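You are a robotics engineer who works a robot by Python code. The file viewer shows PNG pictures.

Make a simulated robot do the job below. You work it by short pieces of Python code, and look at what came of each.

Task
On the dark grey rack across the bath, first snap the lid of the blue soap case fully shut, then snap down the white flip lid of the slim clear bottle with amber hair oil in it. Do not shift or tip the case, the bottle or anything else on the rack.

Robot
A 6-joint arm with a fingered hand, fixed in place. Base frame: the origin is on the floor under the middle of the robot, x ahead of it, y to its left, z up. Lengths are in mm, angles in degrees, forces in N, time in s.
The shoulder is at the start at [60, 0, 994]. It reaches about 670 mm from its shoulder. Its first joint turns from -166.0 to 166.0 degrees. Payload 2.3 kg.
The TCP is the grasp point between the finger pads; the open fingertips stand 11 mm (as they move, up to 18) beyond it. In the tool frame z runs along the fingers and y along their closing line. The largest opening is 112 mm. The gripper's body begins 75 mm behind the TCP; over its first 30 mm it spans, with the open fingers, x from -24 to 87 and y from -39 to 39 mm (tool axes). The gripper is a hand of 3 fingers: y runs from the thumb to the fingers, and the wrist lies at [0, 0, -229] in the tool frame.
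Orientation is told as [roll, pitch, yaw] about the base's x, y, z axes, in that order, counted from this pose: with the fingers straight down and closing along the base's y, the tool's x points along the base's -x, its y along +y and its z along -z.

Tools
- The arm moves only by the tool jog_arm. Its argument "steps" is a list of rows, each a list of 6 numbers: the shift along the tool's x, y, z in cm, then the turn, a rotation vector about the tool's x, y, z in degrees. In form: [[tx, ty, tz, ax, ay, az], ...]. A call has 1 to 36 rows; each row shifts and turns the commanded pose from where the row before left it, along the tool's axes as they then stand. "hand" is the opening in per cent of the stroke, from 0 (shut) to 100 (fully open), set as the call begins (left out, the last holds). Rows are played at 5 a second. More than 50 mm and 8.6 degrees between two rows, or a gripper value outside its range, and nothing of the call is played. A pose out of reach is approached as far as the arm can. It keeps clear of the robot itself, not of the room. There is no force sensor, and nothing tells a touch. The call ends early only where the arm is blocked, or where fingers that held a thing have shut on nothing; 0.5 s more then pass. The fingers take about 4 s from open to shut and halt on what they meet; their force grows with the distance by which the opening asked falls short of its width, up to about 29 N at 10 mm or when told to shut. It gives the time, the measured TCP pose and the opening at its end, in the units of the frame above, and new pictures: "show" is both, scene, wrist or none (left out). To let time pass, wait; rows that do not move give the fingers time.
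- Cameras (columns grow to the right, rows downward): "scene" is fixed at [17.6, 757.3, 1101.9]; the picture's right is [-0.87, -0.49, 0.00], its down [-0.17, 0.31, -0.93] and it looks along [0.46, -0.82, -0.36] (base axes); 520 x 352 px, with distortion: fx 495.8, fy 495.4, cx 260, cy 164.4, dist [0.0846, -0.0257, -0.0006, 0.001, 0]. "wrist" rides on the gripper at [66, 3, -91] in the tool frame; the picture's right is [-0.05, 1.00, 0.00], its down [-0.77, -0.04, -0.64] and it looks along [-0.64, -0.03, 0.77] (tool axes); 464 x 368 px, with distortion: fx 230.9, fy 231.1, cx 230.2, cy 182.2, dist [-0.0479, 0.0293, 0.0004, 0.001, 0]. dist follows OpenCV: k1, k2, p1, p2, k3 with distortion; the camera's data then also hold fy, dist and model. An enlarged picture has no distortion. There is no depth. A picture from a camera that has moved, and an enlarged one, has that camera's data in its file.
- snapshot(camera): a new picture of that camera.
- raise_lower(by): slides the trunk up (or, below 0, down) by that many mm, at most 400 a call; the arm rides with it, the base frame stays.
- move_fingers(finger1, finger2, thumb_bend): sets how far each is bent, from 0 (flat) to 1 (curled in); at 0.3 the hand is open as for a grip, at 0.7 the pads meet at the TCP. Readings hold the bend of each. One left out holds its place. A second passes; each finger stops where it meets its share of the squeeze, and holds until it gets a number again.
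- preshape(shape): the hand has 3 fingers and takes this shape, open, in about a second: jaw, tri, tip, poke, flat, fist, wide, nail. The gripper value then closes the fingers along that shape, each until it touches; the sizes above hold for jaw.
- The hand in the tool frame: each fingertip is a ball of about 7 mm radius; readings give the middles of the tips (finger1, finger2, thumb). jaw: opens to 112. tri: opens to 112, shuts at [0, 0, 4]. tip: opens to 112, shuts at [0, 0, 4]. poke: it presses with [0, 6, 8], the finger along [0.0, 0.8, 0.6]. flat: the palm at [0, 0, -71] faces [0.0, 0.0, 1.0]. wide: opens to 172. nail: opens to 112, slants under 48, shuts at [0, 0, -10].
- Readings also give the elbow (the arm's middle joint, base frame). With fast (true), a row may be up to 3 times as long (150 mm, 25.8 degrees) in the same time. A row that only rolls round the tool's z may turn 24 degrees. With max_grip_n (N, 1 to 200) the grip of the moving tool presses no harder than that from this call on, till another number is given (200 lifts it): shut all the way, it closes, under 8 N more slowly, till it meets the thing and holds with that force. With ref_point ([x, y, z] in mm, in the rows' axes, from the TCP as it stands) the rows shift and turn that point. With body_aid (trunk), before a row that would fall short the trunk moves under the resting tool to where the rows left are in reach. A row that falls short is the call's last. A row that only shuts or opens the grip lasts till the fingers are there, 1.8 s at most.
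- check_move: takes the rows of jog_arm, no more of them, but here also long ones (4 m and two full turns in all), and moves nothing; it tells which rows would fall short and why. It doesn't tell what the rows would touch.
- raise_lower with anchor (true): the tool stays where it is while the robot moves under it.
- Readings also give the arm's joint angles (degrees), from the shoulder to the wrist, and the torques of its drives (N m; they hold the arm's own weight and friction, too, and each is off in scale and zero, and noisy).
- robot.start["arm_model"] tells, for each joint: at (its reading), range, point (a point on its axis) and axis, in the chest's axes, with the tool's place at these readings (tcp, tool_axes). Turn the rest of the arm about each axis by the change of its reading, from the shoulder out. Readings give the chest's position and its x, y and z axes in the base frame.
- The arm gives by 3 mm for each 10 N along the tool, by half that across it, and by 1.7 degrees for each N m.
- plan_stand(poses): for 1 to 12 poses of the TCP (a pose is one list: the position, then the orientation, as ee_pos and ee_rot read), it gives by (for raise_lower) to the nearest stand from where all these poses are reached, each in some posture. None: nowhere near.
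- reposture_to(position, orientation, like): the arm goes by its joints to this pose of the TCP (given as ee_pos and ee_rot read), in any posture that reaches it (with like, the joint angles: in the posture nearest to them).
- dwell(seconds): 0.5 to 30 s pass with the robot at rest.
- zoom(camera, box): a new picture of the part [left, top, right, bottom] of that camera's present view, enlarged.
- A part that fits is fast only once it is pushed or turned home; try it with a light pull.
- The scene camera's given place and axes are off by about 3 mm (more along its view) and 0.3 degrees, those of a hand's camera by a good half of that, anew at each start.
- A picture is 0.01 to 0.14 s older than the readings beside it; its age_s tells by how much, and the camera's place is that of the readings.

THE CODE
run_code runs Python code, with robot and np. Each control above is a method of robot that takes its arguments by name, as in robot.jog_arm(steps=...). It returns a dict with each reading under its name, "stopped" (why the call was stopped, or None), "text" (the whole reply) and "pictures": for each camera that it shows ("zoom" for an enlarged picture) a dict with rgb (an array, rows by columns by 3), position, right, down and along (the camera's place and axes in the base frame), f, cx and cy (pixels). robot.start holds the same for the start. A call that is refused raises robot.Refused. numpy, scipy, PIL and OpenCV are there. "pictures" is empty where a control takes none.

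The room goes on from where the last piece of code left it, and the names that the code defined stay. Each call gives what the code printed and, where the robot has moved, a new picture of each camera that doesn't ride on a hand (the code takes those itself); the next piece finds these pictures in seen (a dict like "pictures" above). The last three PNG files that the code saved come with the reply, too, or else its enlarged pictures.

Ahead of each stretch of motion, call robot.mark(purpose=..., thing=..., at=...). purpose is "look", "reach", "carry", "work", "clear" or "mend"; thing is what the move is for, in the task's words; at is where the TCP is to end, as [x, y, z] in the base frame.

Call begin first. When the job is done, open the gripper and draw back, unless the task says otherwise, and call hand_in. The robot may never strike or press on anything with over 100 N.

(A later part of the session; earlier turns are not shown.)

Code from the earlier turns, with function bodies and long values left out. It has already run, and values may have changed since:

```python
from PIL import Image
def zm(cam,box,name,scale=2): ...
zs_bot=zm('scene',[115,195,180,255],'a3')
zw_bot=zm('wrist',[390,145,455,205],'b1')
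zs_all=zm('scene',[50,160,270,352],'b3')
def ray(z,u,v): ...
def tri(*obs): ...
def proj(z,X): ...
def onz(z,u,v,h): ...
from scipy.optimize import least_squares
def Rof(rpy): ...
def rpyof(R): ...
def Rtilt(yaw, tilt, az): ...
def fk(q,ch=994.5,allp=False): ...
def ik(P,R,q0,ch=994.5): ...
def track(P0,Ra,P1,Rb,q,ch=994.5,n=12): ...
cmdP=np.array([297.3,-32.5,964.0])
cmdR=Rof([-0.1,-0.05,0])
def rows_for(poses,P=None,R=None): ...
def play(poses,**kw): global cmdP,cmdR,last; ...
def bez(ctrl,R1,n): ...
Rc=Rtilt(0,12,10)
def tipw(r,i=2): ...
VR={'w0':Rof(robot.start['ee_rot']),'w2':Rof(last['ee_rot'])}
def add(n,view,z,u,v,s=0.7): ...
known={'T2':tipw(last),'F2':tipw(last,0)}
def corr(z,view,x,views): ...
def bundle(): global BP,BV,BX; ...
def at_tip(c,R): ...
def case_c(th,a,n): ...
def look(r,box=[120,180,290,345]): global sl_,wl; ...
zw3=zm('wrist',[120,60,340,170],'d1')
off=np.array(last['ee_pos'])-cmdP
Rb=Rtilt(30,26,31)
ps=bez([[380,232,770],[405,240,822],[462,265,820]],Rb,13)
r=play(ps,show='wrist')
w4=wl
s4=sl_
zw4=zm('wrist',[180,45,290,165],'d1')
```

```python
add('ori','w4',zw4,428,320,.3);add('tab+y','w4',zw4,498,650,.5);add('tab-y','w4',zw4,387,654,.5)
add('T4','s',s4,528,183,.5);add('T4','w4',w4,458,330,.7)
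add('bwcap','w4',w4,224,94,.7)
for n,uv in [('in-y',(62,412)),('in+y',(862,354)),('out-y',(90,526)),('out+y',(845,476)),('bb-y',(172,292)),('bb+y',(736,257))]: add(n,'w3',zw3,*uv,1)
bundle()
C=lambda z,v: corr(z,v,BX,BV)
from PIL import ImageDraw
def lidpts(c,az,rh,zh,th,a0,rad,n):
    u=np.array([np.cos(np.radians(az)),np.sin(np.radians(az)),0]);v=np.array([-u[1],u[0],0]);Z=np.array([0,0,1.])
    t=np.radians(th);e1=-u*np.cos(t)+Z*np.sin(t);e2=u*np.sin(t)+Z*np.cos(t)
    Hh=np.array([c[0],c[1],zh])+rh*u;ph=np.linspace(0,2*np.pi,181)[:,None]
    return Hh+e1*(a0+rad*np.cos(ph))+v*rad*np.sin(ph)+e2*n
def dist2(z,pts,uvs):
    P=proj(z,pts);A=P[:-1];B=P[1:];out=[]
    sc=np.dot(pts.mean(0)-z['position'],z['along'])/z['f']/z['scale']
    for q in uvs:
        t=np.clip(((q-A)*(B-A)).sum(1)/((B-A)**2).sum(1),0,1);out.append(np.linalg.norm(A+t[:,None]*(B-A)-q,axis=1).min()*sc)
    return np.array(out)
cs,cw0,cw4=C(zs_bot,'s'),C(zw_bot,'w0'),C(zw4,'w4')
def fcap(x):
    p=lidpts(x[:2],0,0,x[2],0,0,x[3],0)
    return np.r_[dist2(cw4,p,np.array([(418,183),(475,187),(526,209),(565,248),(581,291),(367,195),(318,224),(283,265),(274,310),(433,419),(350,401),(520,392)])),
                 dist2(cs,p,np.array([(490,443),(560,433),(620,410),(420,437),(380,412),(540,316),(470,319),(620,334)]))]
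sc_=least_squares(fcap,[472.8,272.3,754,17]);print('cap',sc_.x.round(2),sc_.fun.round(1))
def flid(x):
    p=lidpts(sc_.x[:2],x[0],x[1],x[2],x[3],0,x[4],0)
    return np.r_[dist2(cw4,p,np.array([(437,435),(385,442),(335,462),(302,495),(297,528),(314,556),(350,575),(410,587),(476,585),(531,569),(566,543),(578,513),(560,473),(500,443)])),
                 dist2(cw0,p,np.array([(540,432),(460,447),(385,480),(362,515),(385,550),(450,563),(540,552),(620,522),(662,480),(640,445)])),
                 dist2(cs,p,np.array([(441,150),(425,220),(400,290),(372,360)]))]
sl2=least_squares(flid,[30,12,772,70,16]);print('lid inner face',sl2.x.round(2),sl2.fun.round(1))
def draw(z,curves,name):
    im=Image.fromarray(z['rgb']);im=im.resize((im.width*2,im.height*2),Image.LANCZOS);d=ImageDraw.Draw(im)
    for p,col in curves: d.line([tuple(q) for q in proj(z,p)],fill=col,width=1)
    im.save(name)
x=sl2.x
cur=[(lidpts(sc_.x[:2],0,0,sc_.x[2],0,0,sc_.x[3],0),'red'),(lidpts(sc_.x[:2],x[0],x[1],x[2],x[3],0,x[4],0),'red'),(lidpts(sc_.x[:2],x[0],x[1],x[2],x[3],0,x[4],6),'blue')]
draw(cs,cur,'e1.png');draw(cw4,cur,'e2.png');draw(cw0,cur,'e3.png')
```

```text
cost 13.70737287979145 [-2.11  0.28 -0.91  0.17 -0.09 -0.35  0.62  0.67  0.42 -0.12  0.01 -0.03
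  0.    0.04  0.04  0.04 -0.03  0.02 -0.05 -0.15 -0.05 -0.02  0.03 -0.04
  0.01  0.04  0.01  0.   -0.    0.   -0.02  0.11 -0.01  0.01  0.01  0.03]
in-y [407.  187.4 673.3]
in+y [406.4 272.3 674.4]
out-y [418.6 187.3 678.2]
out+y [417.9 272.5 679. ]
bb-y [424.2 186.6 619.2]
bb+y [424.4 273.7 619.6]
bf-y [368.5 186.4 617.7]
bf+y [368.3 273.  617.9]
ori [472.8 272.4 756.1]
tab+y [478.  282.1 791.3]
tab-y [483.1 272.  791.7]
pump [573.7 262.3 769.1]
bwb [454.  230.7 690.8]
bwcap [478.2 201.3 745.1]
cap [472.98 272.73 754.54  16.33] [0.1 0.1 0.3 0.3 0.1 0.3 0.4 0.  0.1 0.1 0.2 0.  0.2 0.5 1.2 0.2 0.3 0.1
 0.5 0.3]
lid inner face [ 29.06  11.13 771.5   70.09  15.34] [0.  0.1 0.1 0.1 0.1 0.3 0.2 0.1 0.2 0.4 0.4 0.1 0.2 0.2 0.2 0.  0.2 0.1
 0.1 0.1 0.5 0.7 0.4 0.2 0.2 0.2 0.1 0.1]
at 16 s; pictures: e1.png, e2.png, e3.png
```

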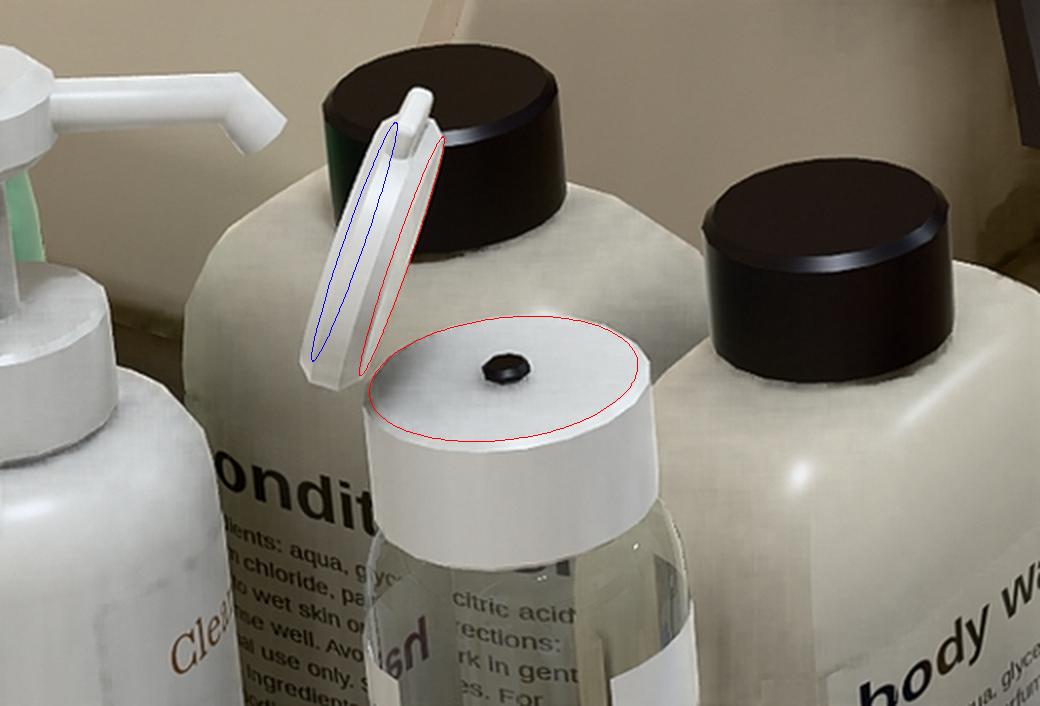

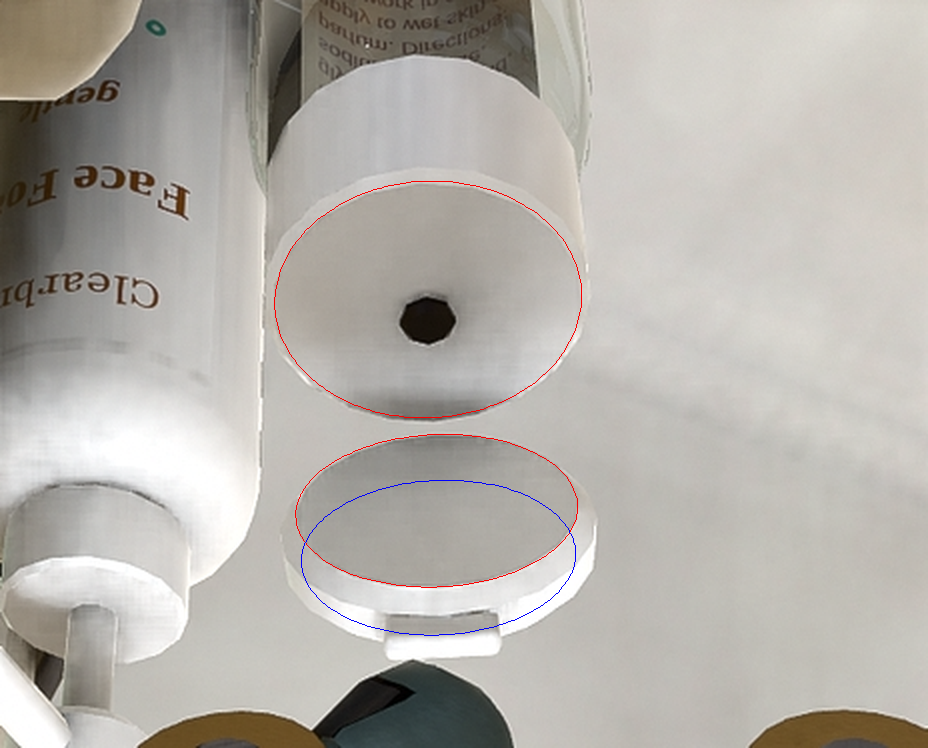

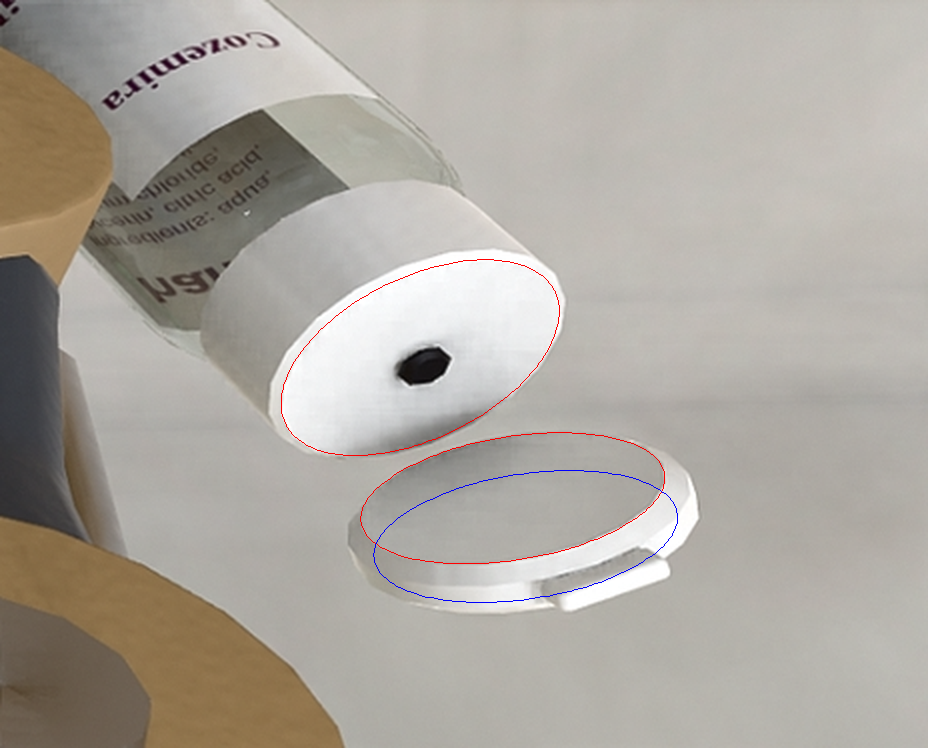

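```python
azb=np.radians(29.1);U=np.array([np.cos(azb),np.sin(azb),0]);V=np.array([-U[1],U[0],0]);Z=np.array([0,0,1.])
CB=np.array([473.0,272.6,754.5]);H2=CB+17.3*U+0.5*Z
def bot_c(th,a,n,v=0):
    t=np.radians(th);return H2+a*(-U*np.cos(t)+Z*np.sin(t))+n*(U*np.sin(t)+Z*np.cos(t))+v*V
def uvz(p): return np.array([(p-CB)@U,(p-CB)@V,p[2]]).round(1)
TIP=np.array([0.1,0,3.6])
off=tipw(last)-(cmdP+cmdR@TIP);print(off)
pre=at_tip(bot_c(70,39.5,17.5)-off,Rb)[0]
ps=bez([pre+np.array([0,0,19])-6*U,pre+np.array([0,0,9])+4*U,pre],Rb,7)
robot.mark(purpose='reach',thing='white flip lid of the hair oil bottle',at=pre.round().tolist())
r=play(ps)
print(uvz(tipw(r)),uvz(bot_c(70,39.5,17.5)))
BOX=[112,185,182,255]
k0=zm('scene',BOX,'k0')
off=tipw(last)-(cmdP+cmdR@TIP);print(off)
ps=[at_tip(bot_c(*k)-off,Rb) for k in [(70,38.5,15.5),(68,37.8,14.2),(65,37,14.2),(62,36.3,14.2),(59,35.7,14.2)]]
robot.mark(purpose='work',thing='white flip lid of the hair oil bottle',at=ps[-1][0].round().tolist())
r=play(ps,show='wrist')
look(r,BOX);print(uvz(tipw(r)),uvz(bot_c(59,35.7,14.2)))
```

```text
[-0.02952514 -0.32381229 -1.0212049 ]
stopped None cmd [489.4 282.  802.4] [  0.5 -26.   29.9]
  time_s 18.2
  ee_pos [490.0, 283.0, 801.2]
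  ee_rot [0.8, -26.0, 29.5]
  gripper_width 0.0
  bend [0.81, 0.81, 0.34]
  fingertips [[10.3, 9.0, -27.6], [-9.7, 9.2, -28.0], [0.1, -0.1, 3.4]]
  joint angles [-33.5, 60.1, 0.0, 58.2, -12.3, 41.6, -95.9]
  joint torques [-0.12, -8.58, 0.08, -2.68, 0.07, -0.25, 0.06]
  chest position [-0.5, 2.5, 993.0]
[ 21.3   0.8 798.1] [ 20.2  -0.  798.1]
k0 (353, 520, 3) 2505.6 827.9 -103.5
[ 0.53511939  0.87947589 -1.02510984]
stopped None cmd [480.9 276.3 797.2] [  0.5 -26.   29.9]
  time_s 19.4
  ee_pos [480.8, 275.8, 795.1]
  ee_rot [0.8, -25.9, 29.5]
  gripper_width 0.0
  bend [0.81, 0.81, 0.34]
  fingertips [[10.3, 9.0, -27.6], [-9.7, 9.2, -28.0], [0.1, -0.1, 3.4]]
  joint angles [-33.5, 57.5, 0.0, 65.6, -11.0, 35.9, -94.1]
  joint torques [-0.17, -7.87, 0.06, -2.81, 0.0, -0.12, 0.04]
  chest position [-0.5, 2.5, 993.0]
s (353, 520, 3) 2505.6 827.9 -103.5
tip [482.  276.4 792. ]
[  9.8  -1.  792. ] [ 11.1  -0.  792.9]
at 19 s; pictures: scene, k0.png, w.png, s.png
```

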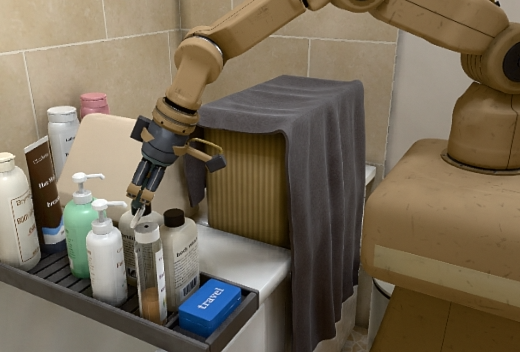

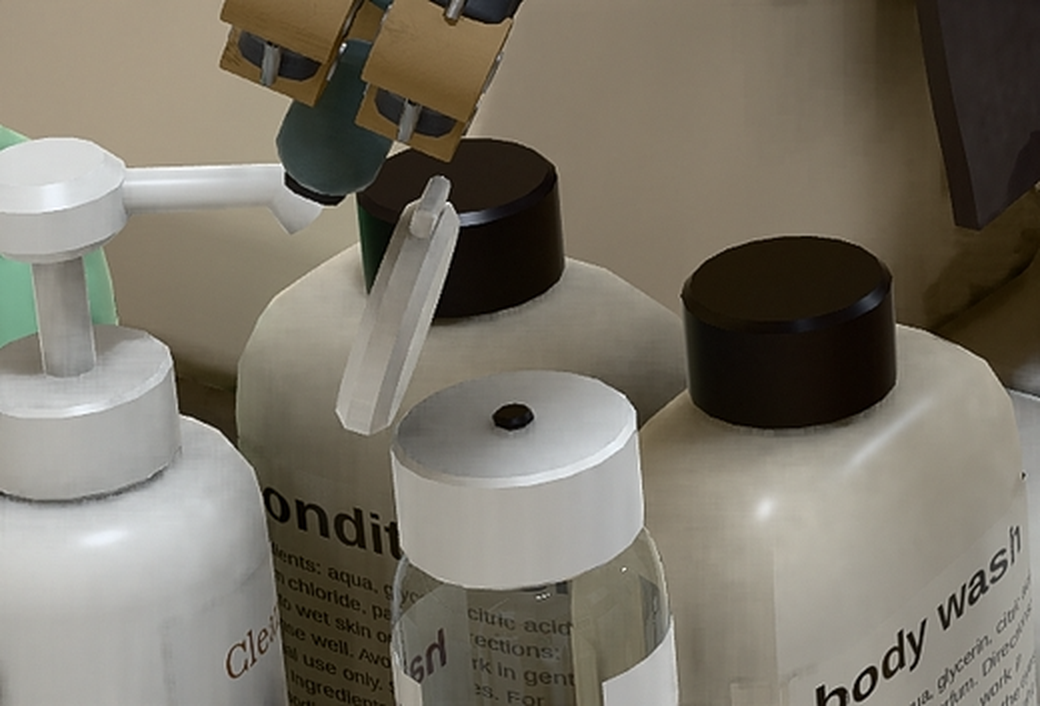

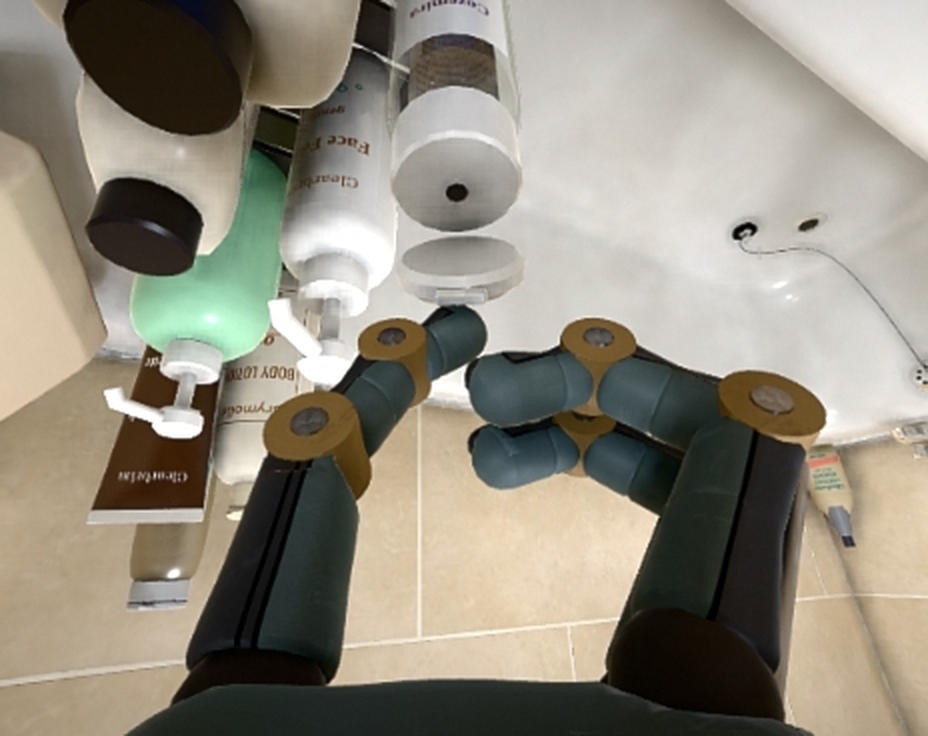

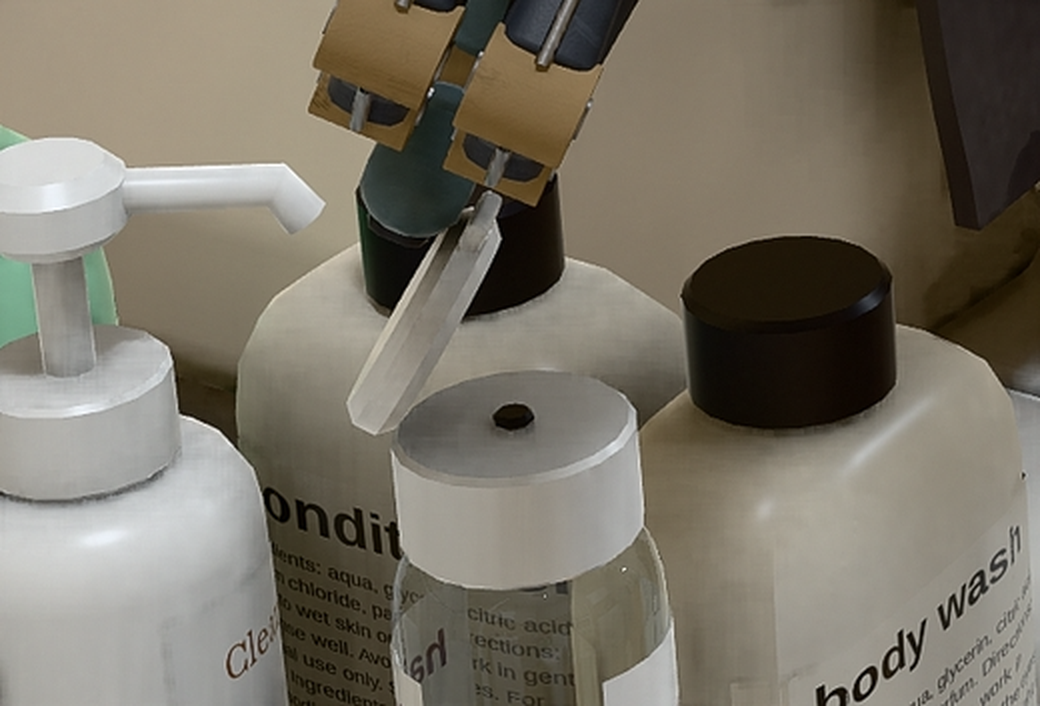

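```python
off=tipw(last)-(cmdP+cmdR@TIP);print(off)
ps=[at_tip(bot_c(t,35.2-np.radians(57-t)*9.5,14.3,-0.8)-off,Rb) for t in [53,48,42,36,30,24,19,15,12,10]]
robot.mark(purpose='work',thing='white flip lid of the hair oil bottle',at=ps[-1][0].round().tolist())
r=play(ps,show='wrist')
look(r,BOX);print(uvz(tipw(r)),uvz(ps[-1][0]+Rb@TIP+off))
```

```text
[-0.11001191 -0.66997745 -1.94265761]
stopped None cmd [465.9 268.3 779.1] [  0.5 -26.   29.9]
  time_s 21.6
  ee_pos [466.4, 268.0, 778.2]
  ee_rot [0.8, -25.9, 29.5]
  gripper_width 0.0
  bend [0.81, 0.81, 0.34]
  fingertips [[10.3, 9.0, -27.6], [-9.7, 9.2, -28.0], [0.1, -0.1, 3.4]]
  joint angles [-33.8, 55.5, 0.0, 75.1, -9.5, 27.2, -90.7]
  joint torques [-0.3, -7.4, 0.04, -2.55, -0.04, -0.18, 0.04]
  chest position [-0.5, 2.5, 993.0]
s (353, 520, 3) 2505.6 827.9 -103.5
tip [467.6 268.6 775.1]
[ -6.6  -0.9 775.1] [ -7.2  -0.8 773.8]
at 22 s; pictures: scene, w.png, s.png
```

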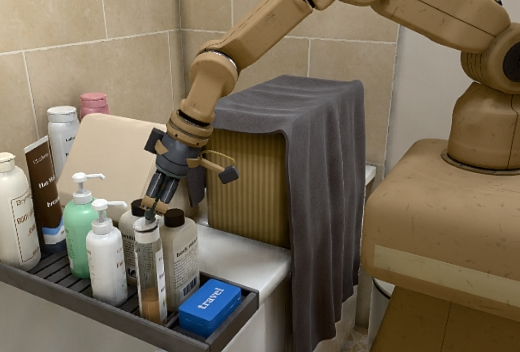

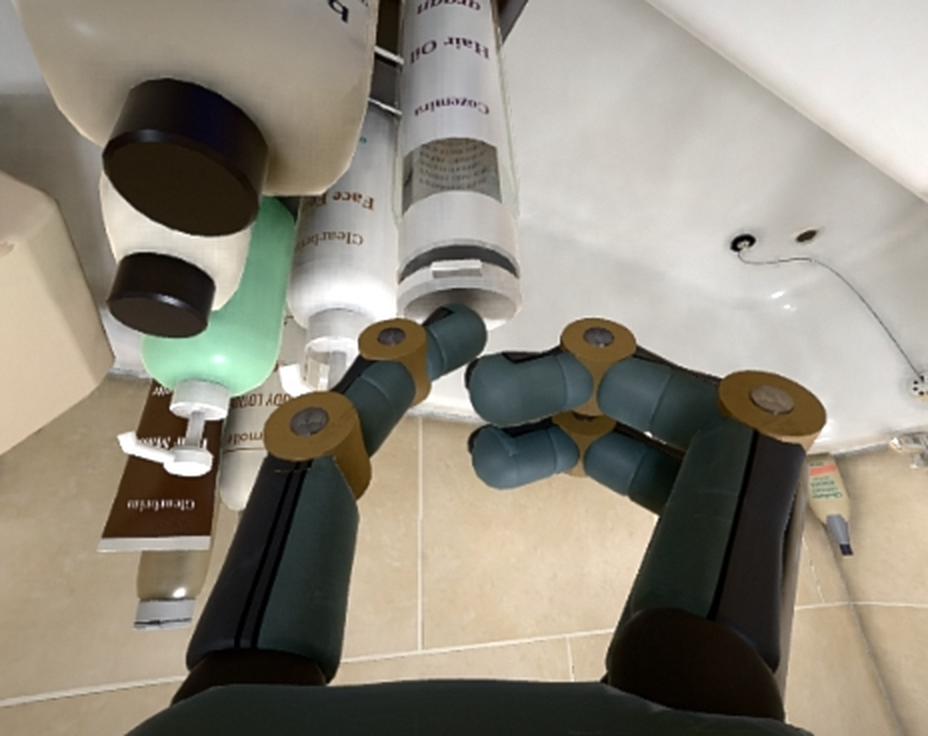

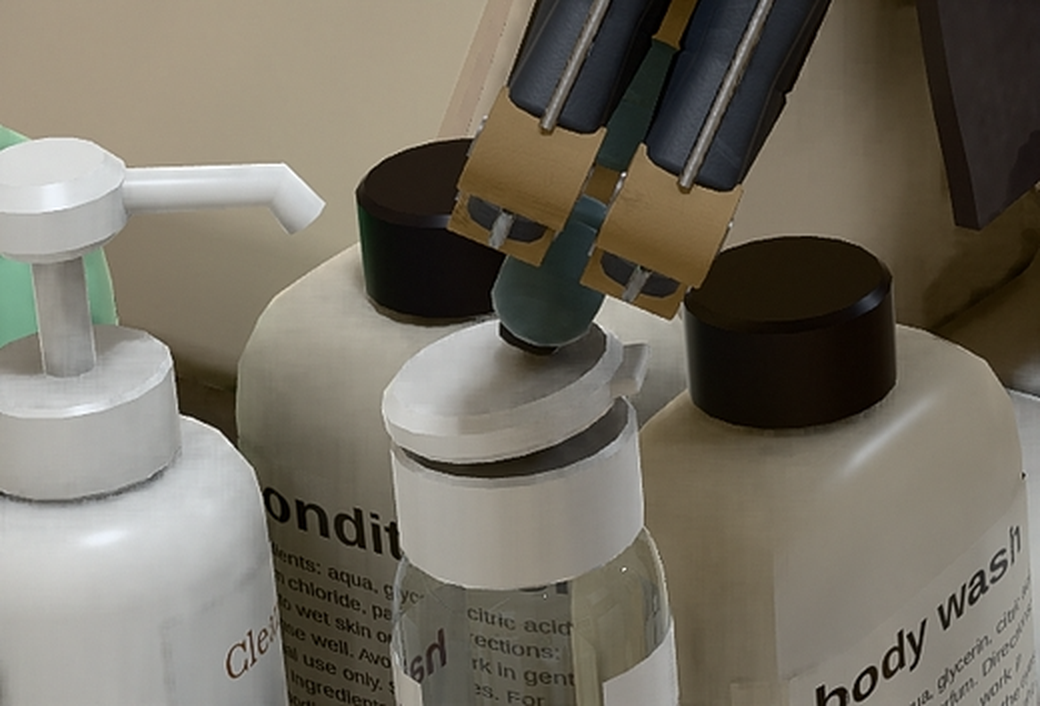

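```python
off=tipw(last)-(cmdP+cmdR@TIP);print(off)
def uv(u,v,z): return np.array([*(CB+u*U+v*V)[:2],z])
ps=[at_tip(uv(*k)-off,Rb) for k in [(-7.4,-0.9,773.3),(-8,-0.95,771.5),(-8.2,-1.5,770),(-8.3,-2.1,768.5),(-8.3,-2.7,767),(-8.3,-3.2,765.8),(-8.3,-3.6,764.8),(-8.3,-3.6,764.8)]]
robot.mark(purpose='work',thing='white flip lid of the hair oil bottle',at=ps[-1][0].round().tolist())
r=play(ps,show='wrist')
look(r,BOX);print(uvz(tipw(r)),uvz(ps[-1][0]+Rb@TIP+off))
m1=zm('wrist',[185,100,275,180],'m1')
```

```text
[ 0.43924664 -0.42413434 -0.68773678]
stopped None cmd [465.8 265.1 768.8] [  0.5 -26.   29.9]
  time_s 23.7
  ee_pos [465.3, 264.6, 774.9]
  ee_rot [0.8, -26.3, 29.4]
  gripper_width 0.0
  bend [0.81, 0.81, 0.34]
  fingertips [[10.3, 9.0, -27.6], [-9.7, 9.2, -28.0], [-0.3, 2.2, 2.1]]
  joint angles [-33.4, 56.1, 0.0, 75.8, -8.4, 25.3, -91.0]
  joint torques [-0.76, 0.34, 0.09, 1.31, -0.06, 0.98, 0.01]
  chest position [-1.7, 0.5, 994.6]
s (353, 520, 3) 2505.6 827.9 -103.5
tip [465.2 267.1 773.2]
[ -9.4  -1.  773.2] [ -8.3  -3.6 764.8]
m1 (374, 464, 3) 1070.4 233.3 383.7
at 24 s; pictures: scene, w.png, s.png, m1.png
```

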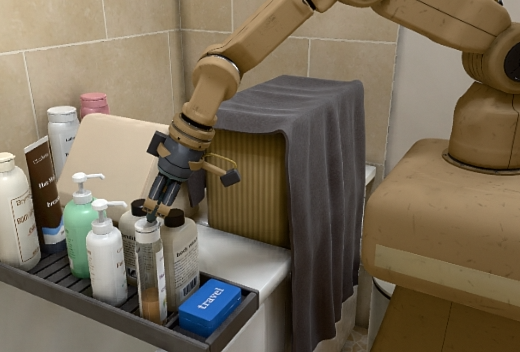

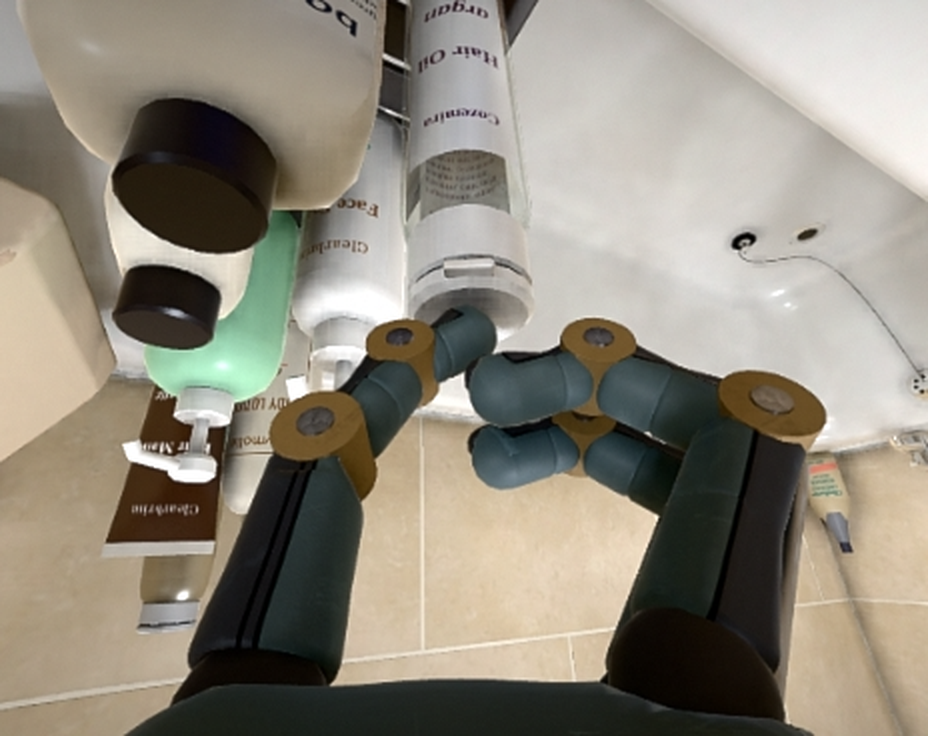

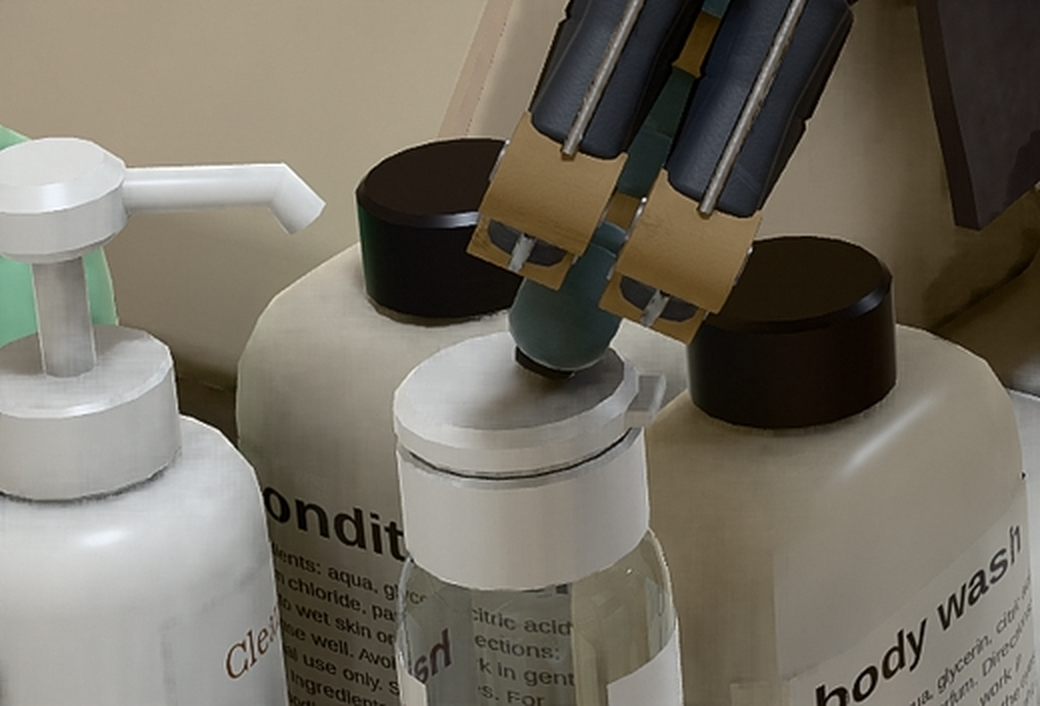

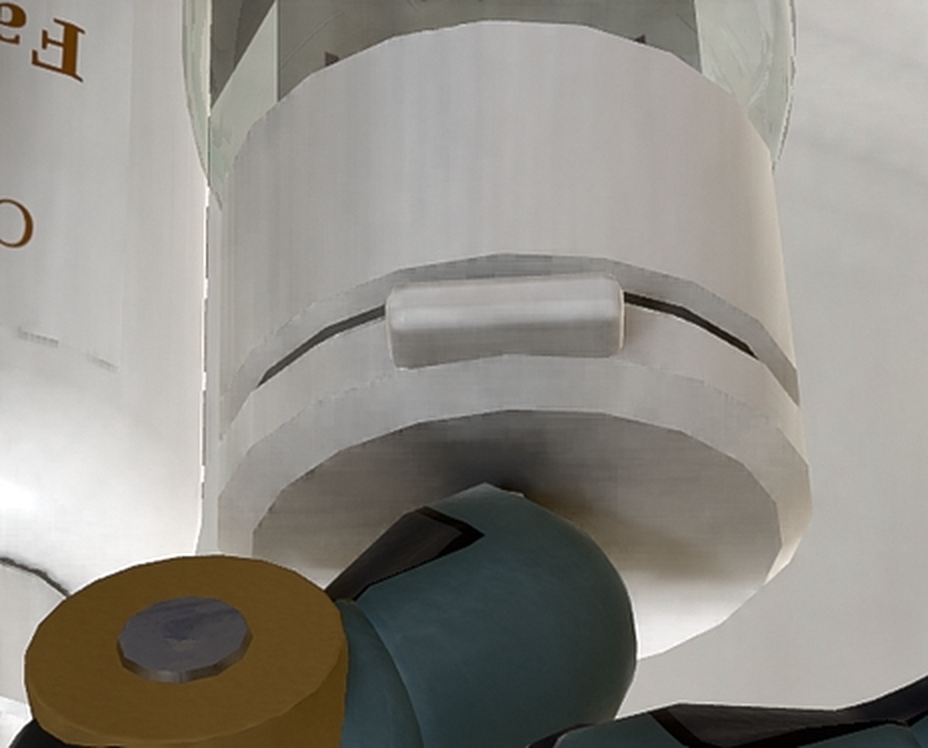

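```python
ps=[at_tip(uv(*k)-off,Rb) for k in [(-7.8,-3.9,763.8),(-7.5,-4.2,762.8),(-7.3,-4.5,761.8),(-7.1,-4.8,760.8),(-7.1,-4.8,760.8)]]
robot.mark(purpose='work',thing='white flip lid of the hair oil bottle',at=ps[-1][0].round().tolist())
r=play(ps,show='wrist')
look(r,BOX);print(uvz(tipw(r)),uvz(ps[-1][0]+Rb@TIP+off))
m2=zm('wrist',[185,100,275,180],'m1')
```

```text
stopped None cmd [467.4 264.6 764.8] [  0.5 -26.   29.9]
  time_s 25.2
  ee_pos [466.3, 265.0, 773.2]
  ee_rot [1.1, -26.6, 29.4]
  gripper_width 0.0
  bend [0.81, 0.81, 0.34]
  fingertips [[10.3, 9.0, -27.6], [-9.7, 9.2, -28.0], [-0.3, 2.2, 2.1]]
  joint angles [-33.2, 56.4, 0.0, 75.5, -7.9, 25.0, -91.5]
  joint torques [-0.01, 3.65, 0.08, 3.69, -0.05, 1.68, -0.06]
  chest position [-2.9, 0.5, 993.2]
s (353, 520, 3) 2505.6 827.9 -103.5
tip [466.2 267.5 771.5]
[ -8.4  -1.1 771.5] [ -7.1  -4.8 760.8]
m1 (374, 464, 3) 1070.4 233.3 383.7
at 25 s; pictures: scene, w.png, s.png, m1.png
```

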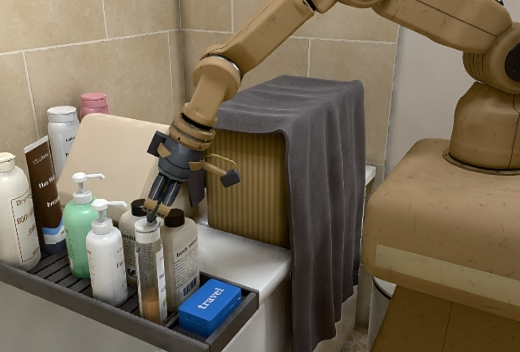

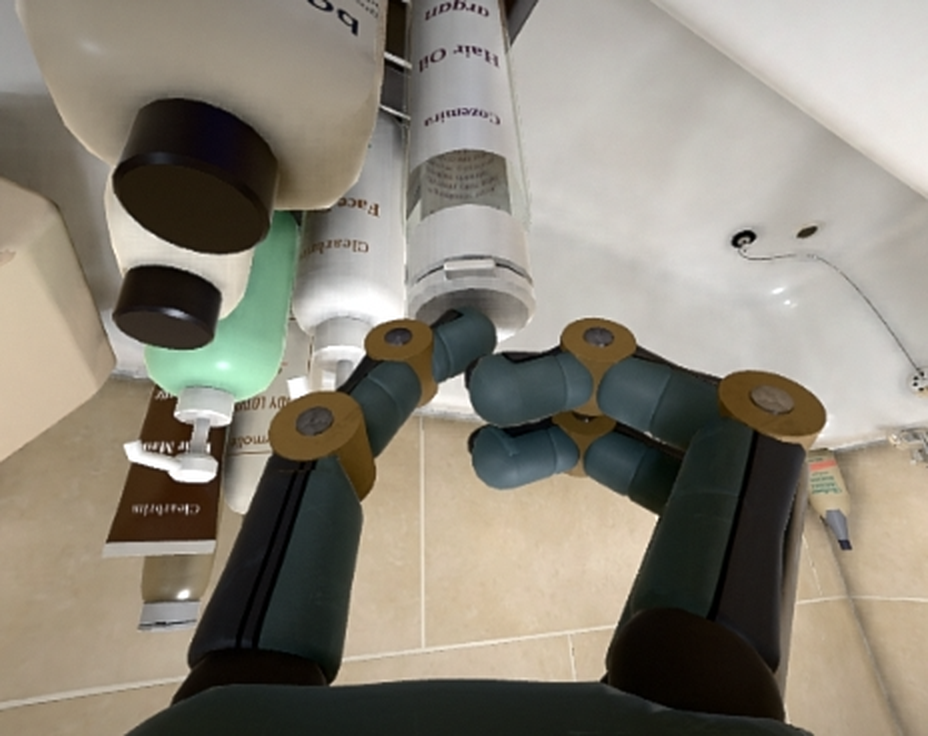

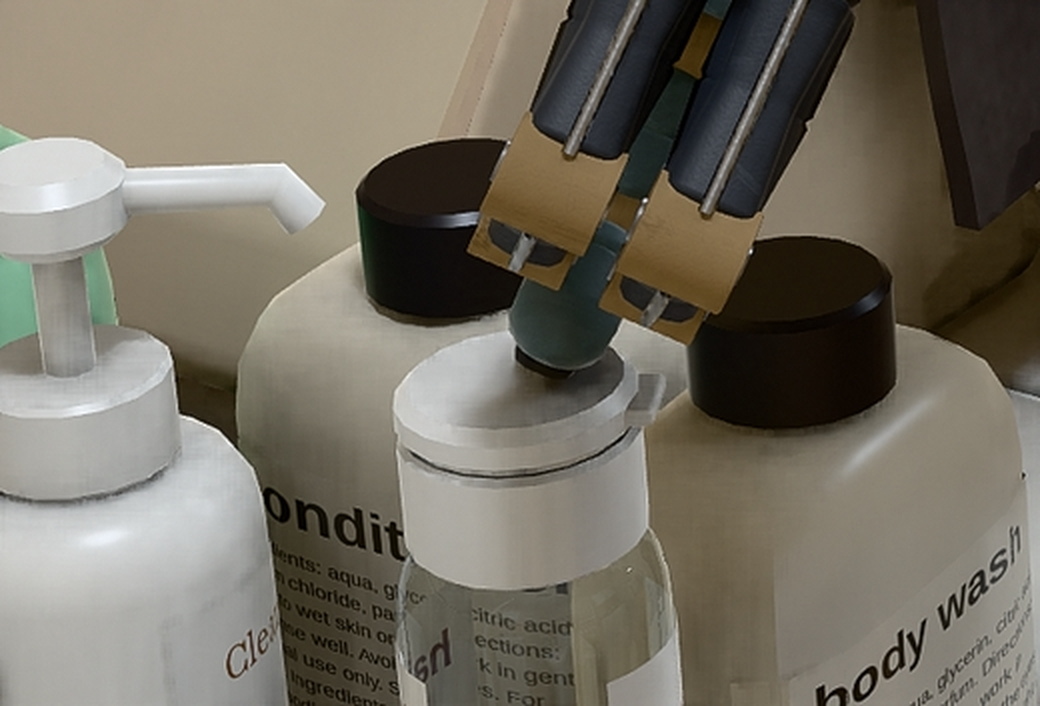

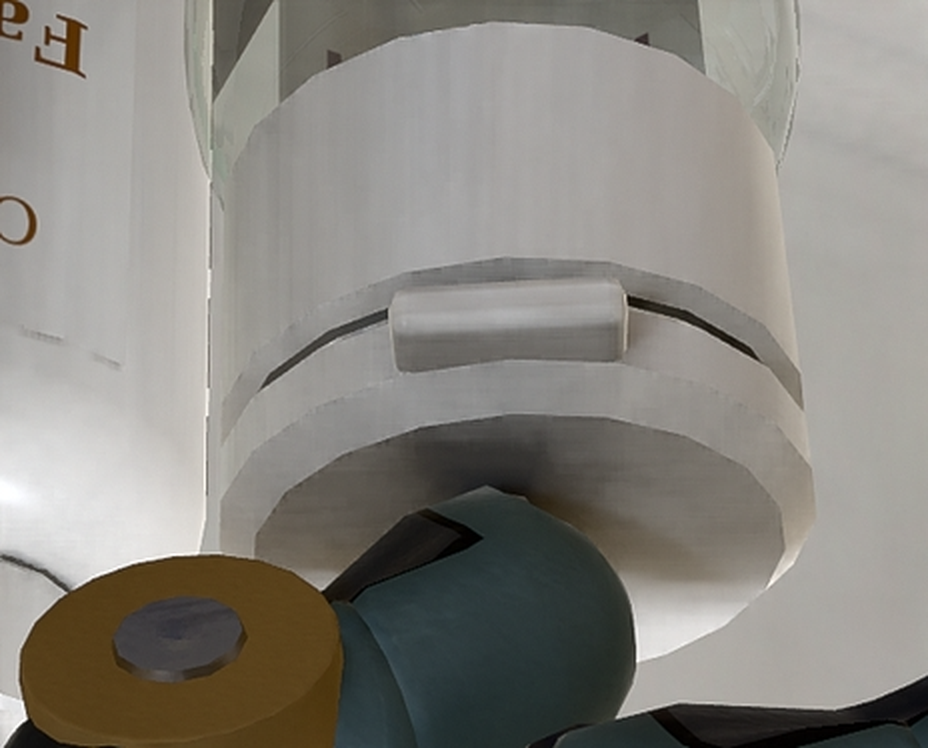

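```python
n1=zm('scene',[128,212,168,246],'n1')
cn=C(n1,'s')
c2=sc_.x[:2]-0.9*U[:2]
cur=[(lidpts(c2,0,0,sc_.x[2],0,0,sc_.x[3],0),'lime')]
for th,col in [(0,'red'),(5,'blue')]:
    cur.append((lidpts(c2,29.1,17.3,755,th,17.3,15.34,7),col))
draw(cn,cur,'n2.png')
```

```text
n1 (353, 520, 3) 5156.1 1419.0 -492.5
at 25 s; pictures: n1.png, n2.png
```

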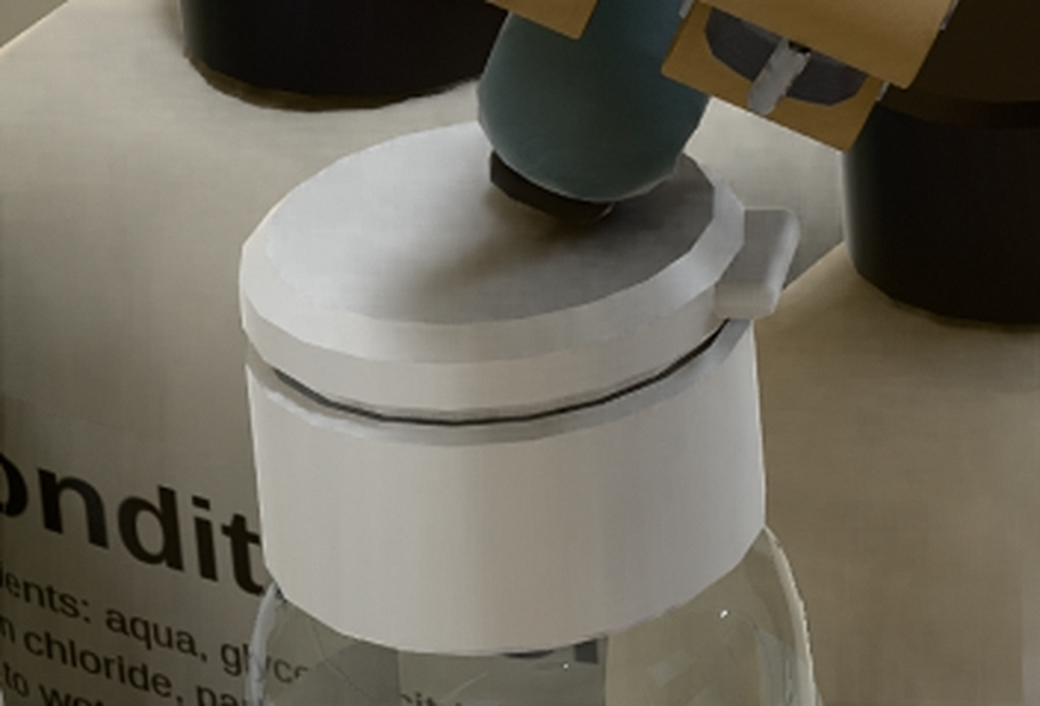

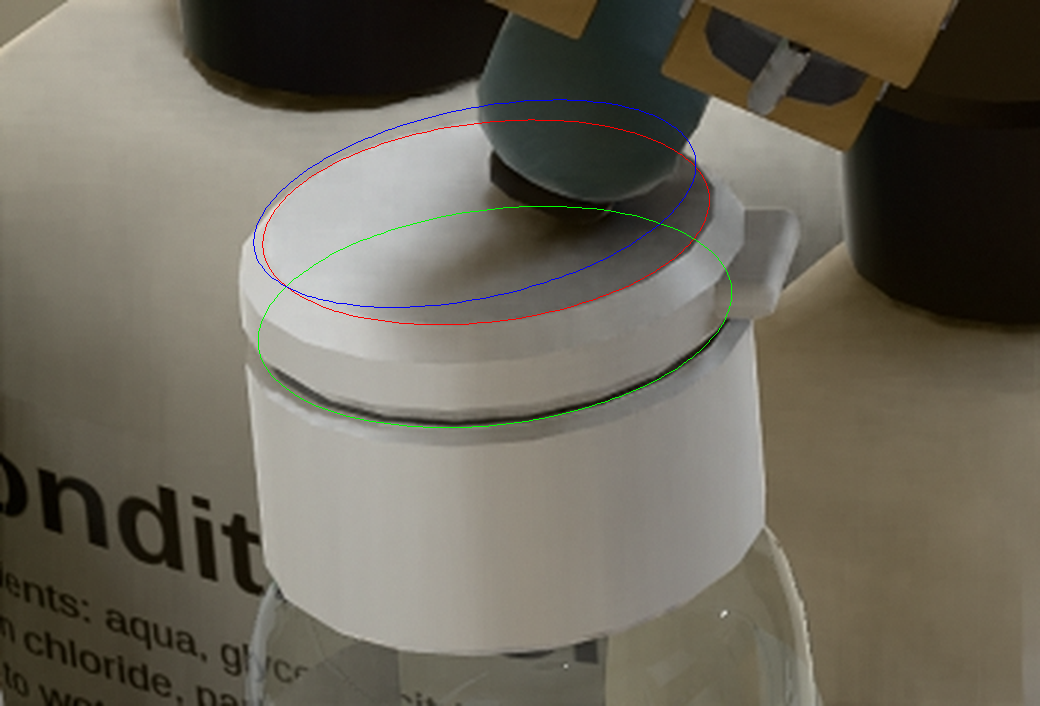

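```python
ps=[at_tip(uv(*k)-off,Rb) for k in [(-7.5,-4.2,762.8),(-8.0,-3.4,765.3),(-7.9,-2.4,768),(-7.8,-1.4,770.7),(-7.7,-1.0,774),(-7.8,-1,781),(-10,-1,793),(-17,-1,810),(-29,-1,828),(-44,-1,845),(-58,-1,858),(-68,-1,866),(-72,-1,869)]]
robot.mark(purpose='clear',thing='white flip lid of the hair oil bottle',at=ps[-1][0].round().tolist())
r=play(ps,show='wrist')
n3=zm('scene',[128,212,168,246],'n1')
cur=[(lidpts(sc_.x[:2],0,0,sc_.x[2],0,0,sc_.x[3],0),'lime'),(lidpts(sc_.x[:2],29.1,17.3,755,0,17.3,15.34,7),'red')]
draw(C(n3,'s'),cur,'n2.png')
fin=zm('scene',[50,160,270,352],'f1')
bl=(fin['rgb'].astype(float)*.5+zs_all['rgb']*.5).astype(np.uint8)
Image.fromarray(bl).resize((1040,706),Image.LANCZOS).save('f2.png')
```

```text
stopped None cmd [408.9 236.4 873. ] [  0.5 -26.   29.9]
  time_s 28.2
  ee_pos [408.6, 235.6, 871.8]
  ee_rot [0.8, -26.1, 29.6]
  gripper_width 0.0
  bend [0.81, 0.81, 0.34]
  fingertips [[10.3, 9.0, -27.6], [-9.7, 9.2, -28.0], [0.0, 0.7, 4.1]]
  joint angles [-34.7, 28.2, 0.0, 99.1, -11.0, 31.0, -90.4]
  joint torques [-0.13, -5.54, 0.06, -2.9, -0.04, -0.13, -0.01]
  chest position [-0.2, 1.3, 993.9]
n1 (353, 520, 3) 5156.1 1419.0 -492.5
f1 (353, 520, 3) 920.7 443.2 8.2
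at 28 s; pictures: scene, n2.png, f1.png, f2.png
```

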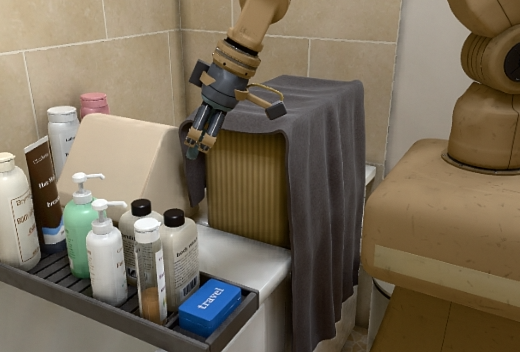

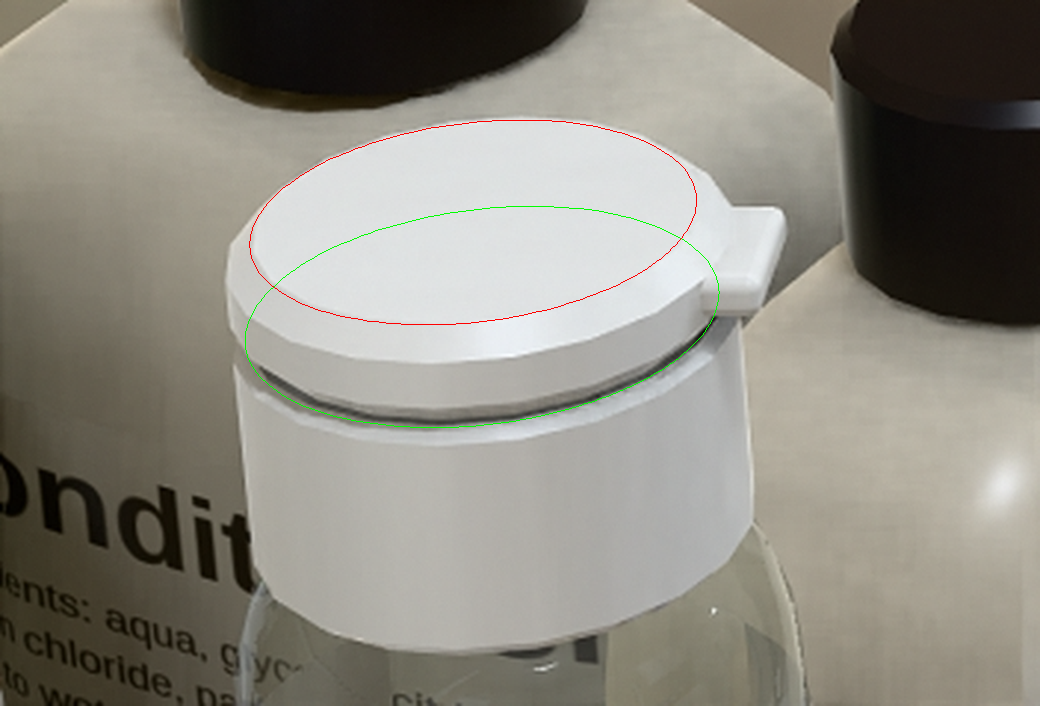

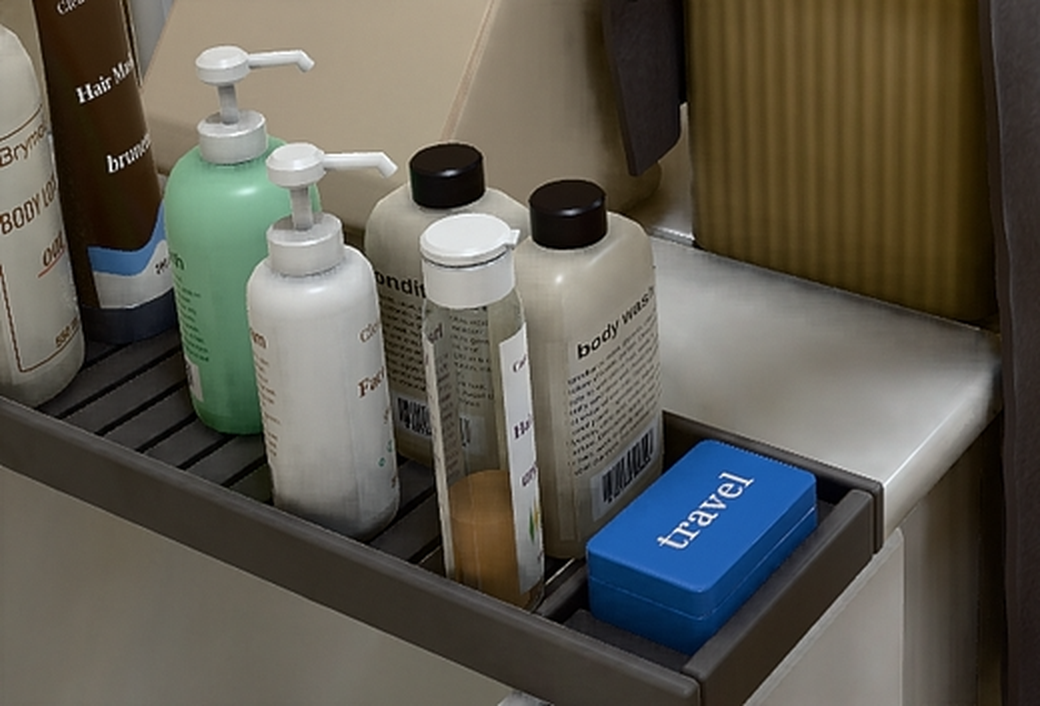

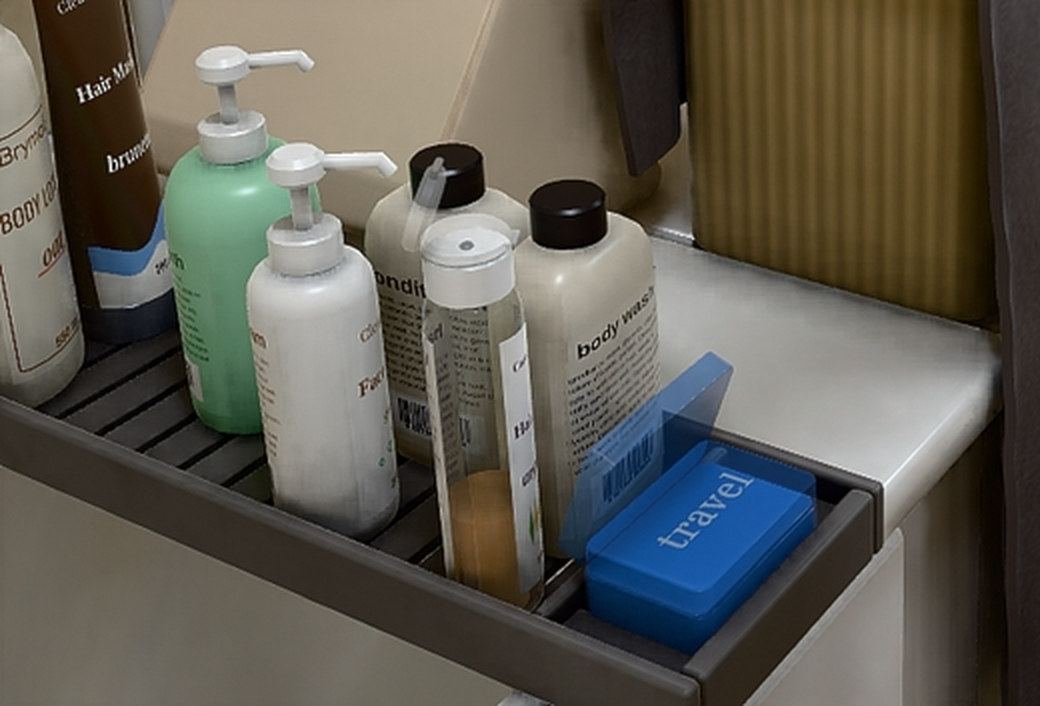

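```python
robot.mark(purpose='clear',thing='white flip lid of the hair oil bottle',at=cmdP.round().tolist())
r=robot.preshape(shape='jaw');print(r['gripper_width'],r['ee_pos'])
e1=zm('scene',[172,280,248,342],'f1');e2=zm('scene',[128,212,168,246],'f2')
```

```text
110.8 [408.7, 235.6, 871.4]
f1 (353, 520, 3) 2866.1 547.4 -664.9
f2 (353, 520, 3) 5156.1 1419.0 -492.5
at 29 s; pictures: scene, f1.png, f2.png
```

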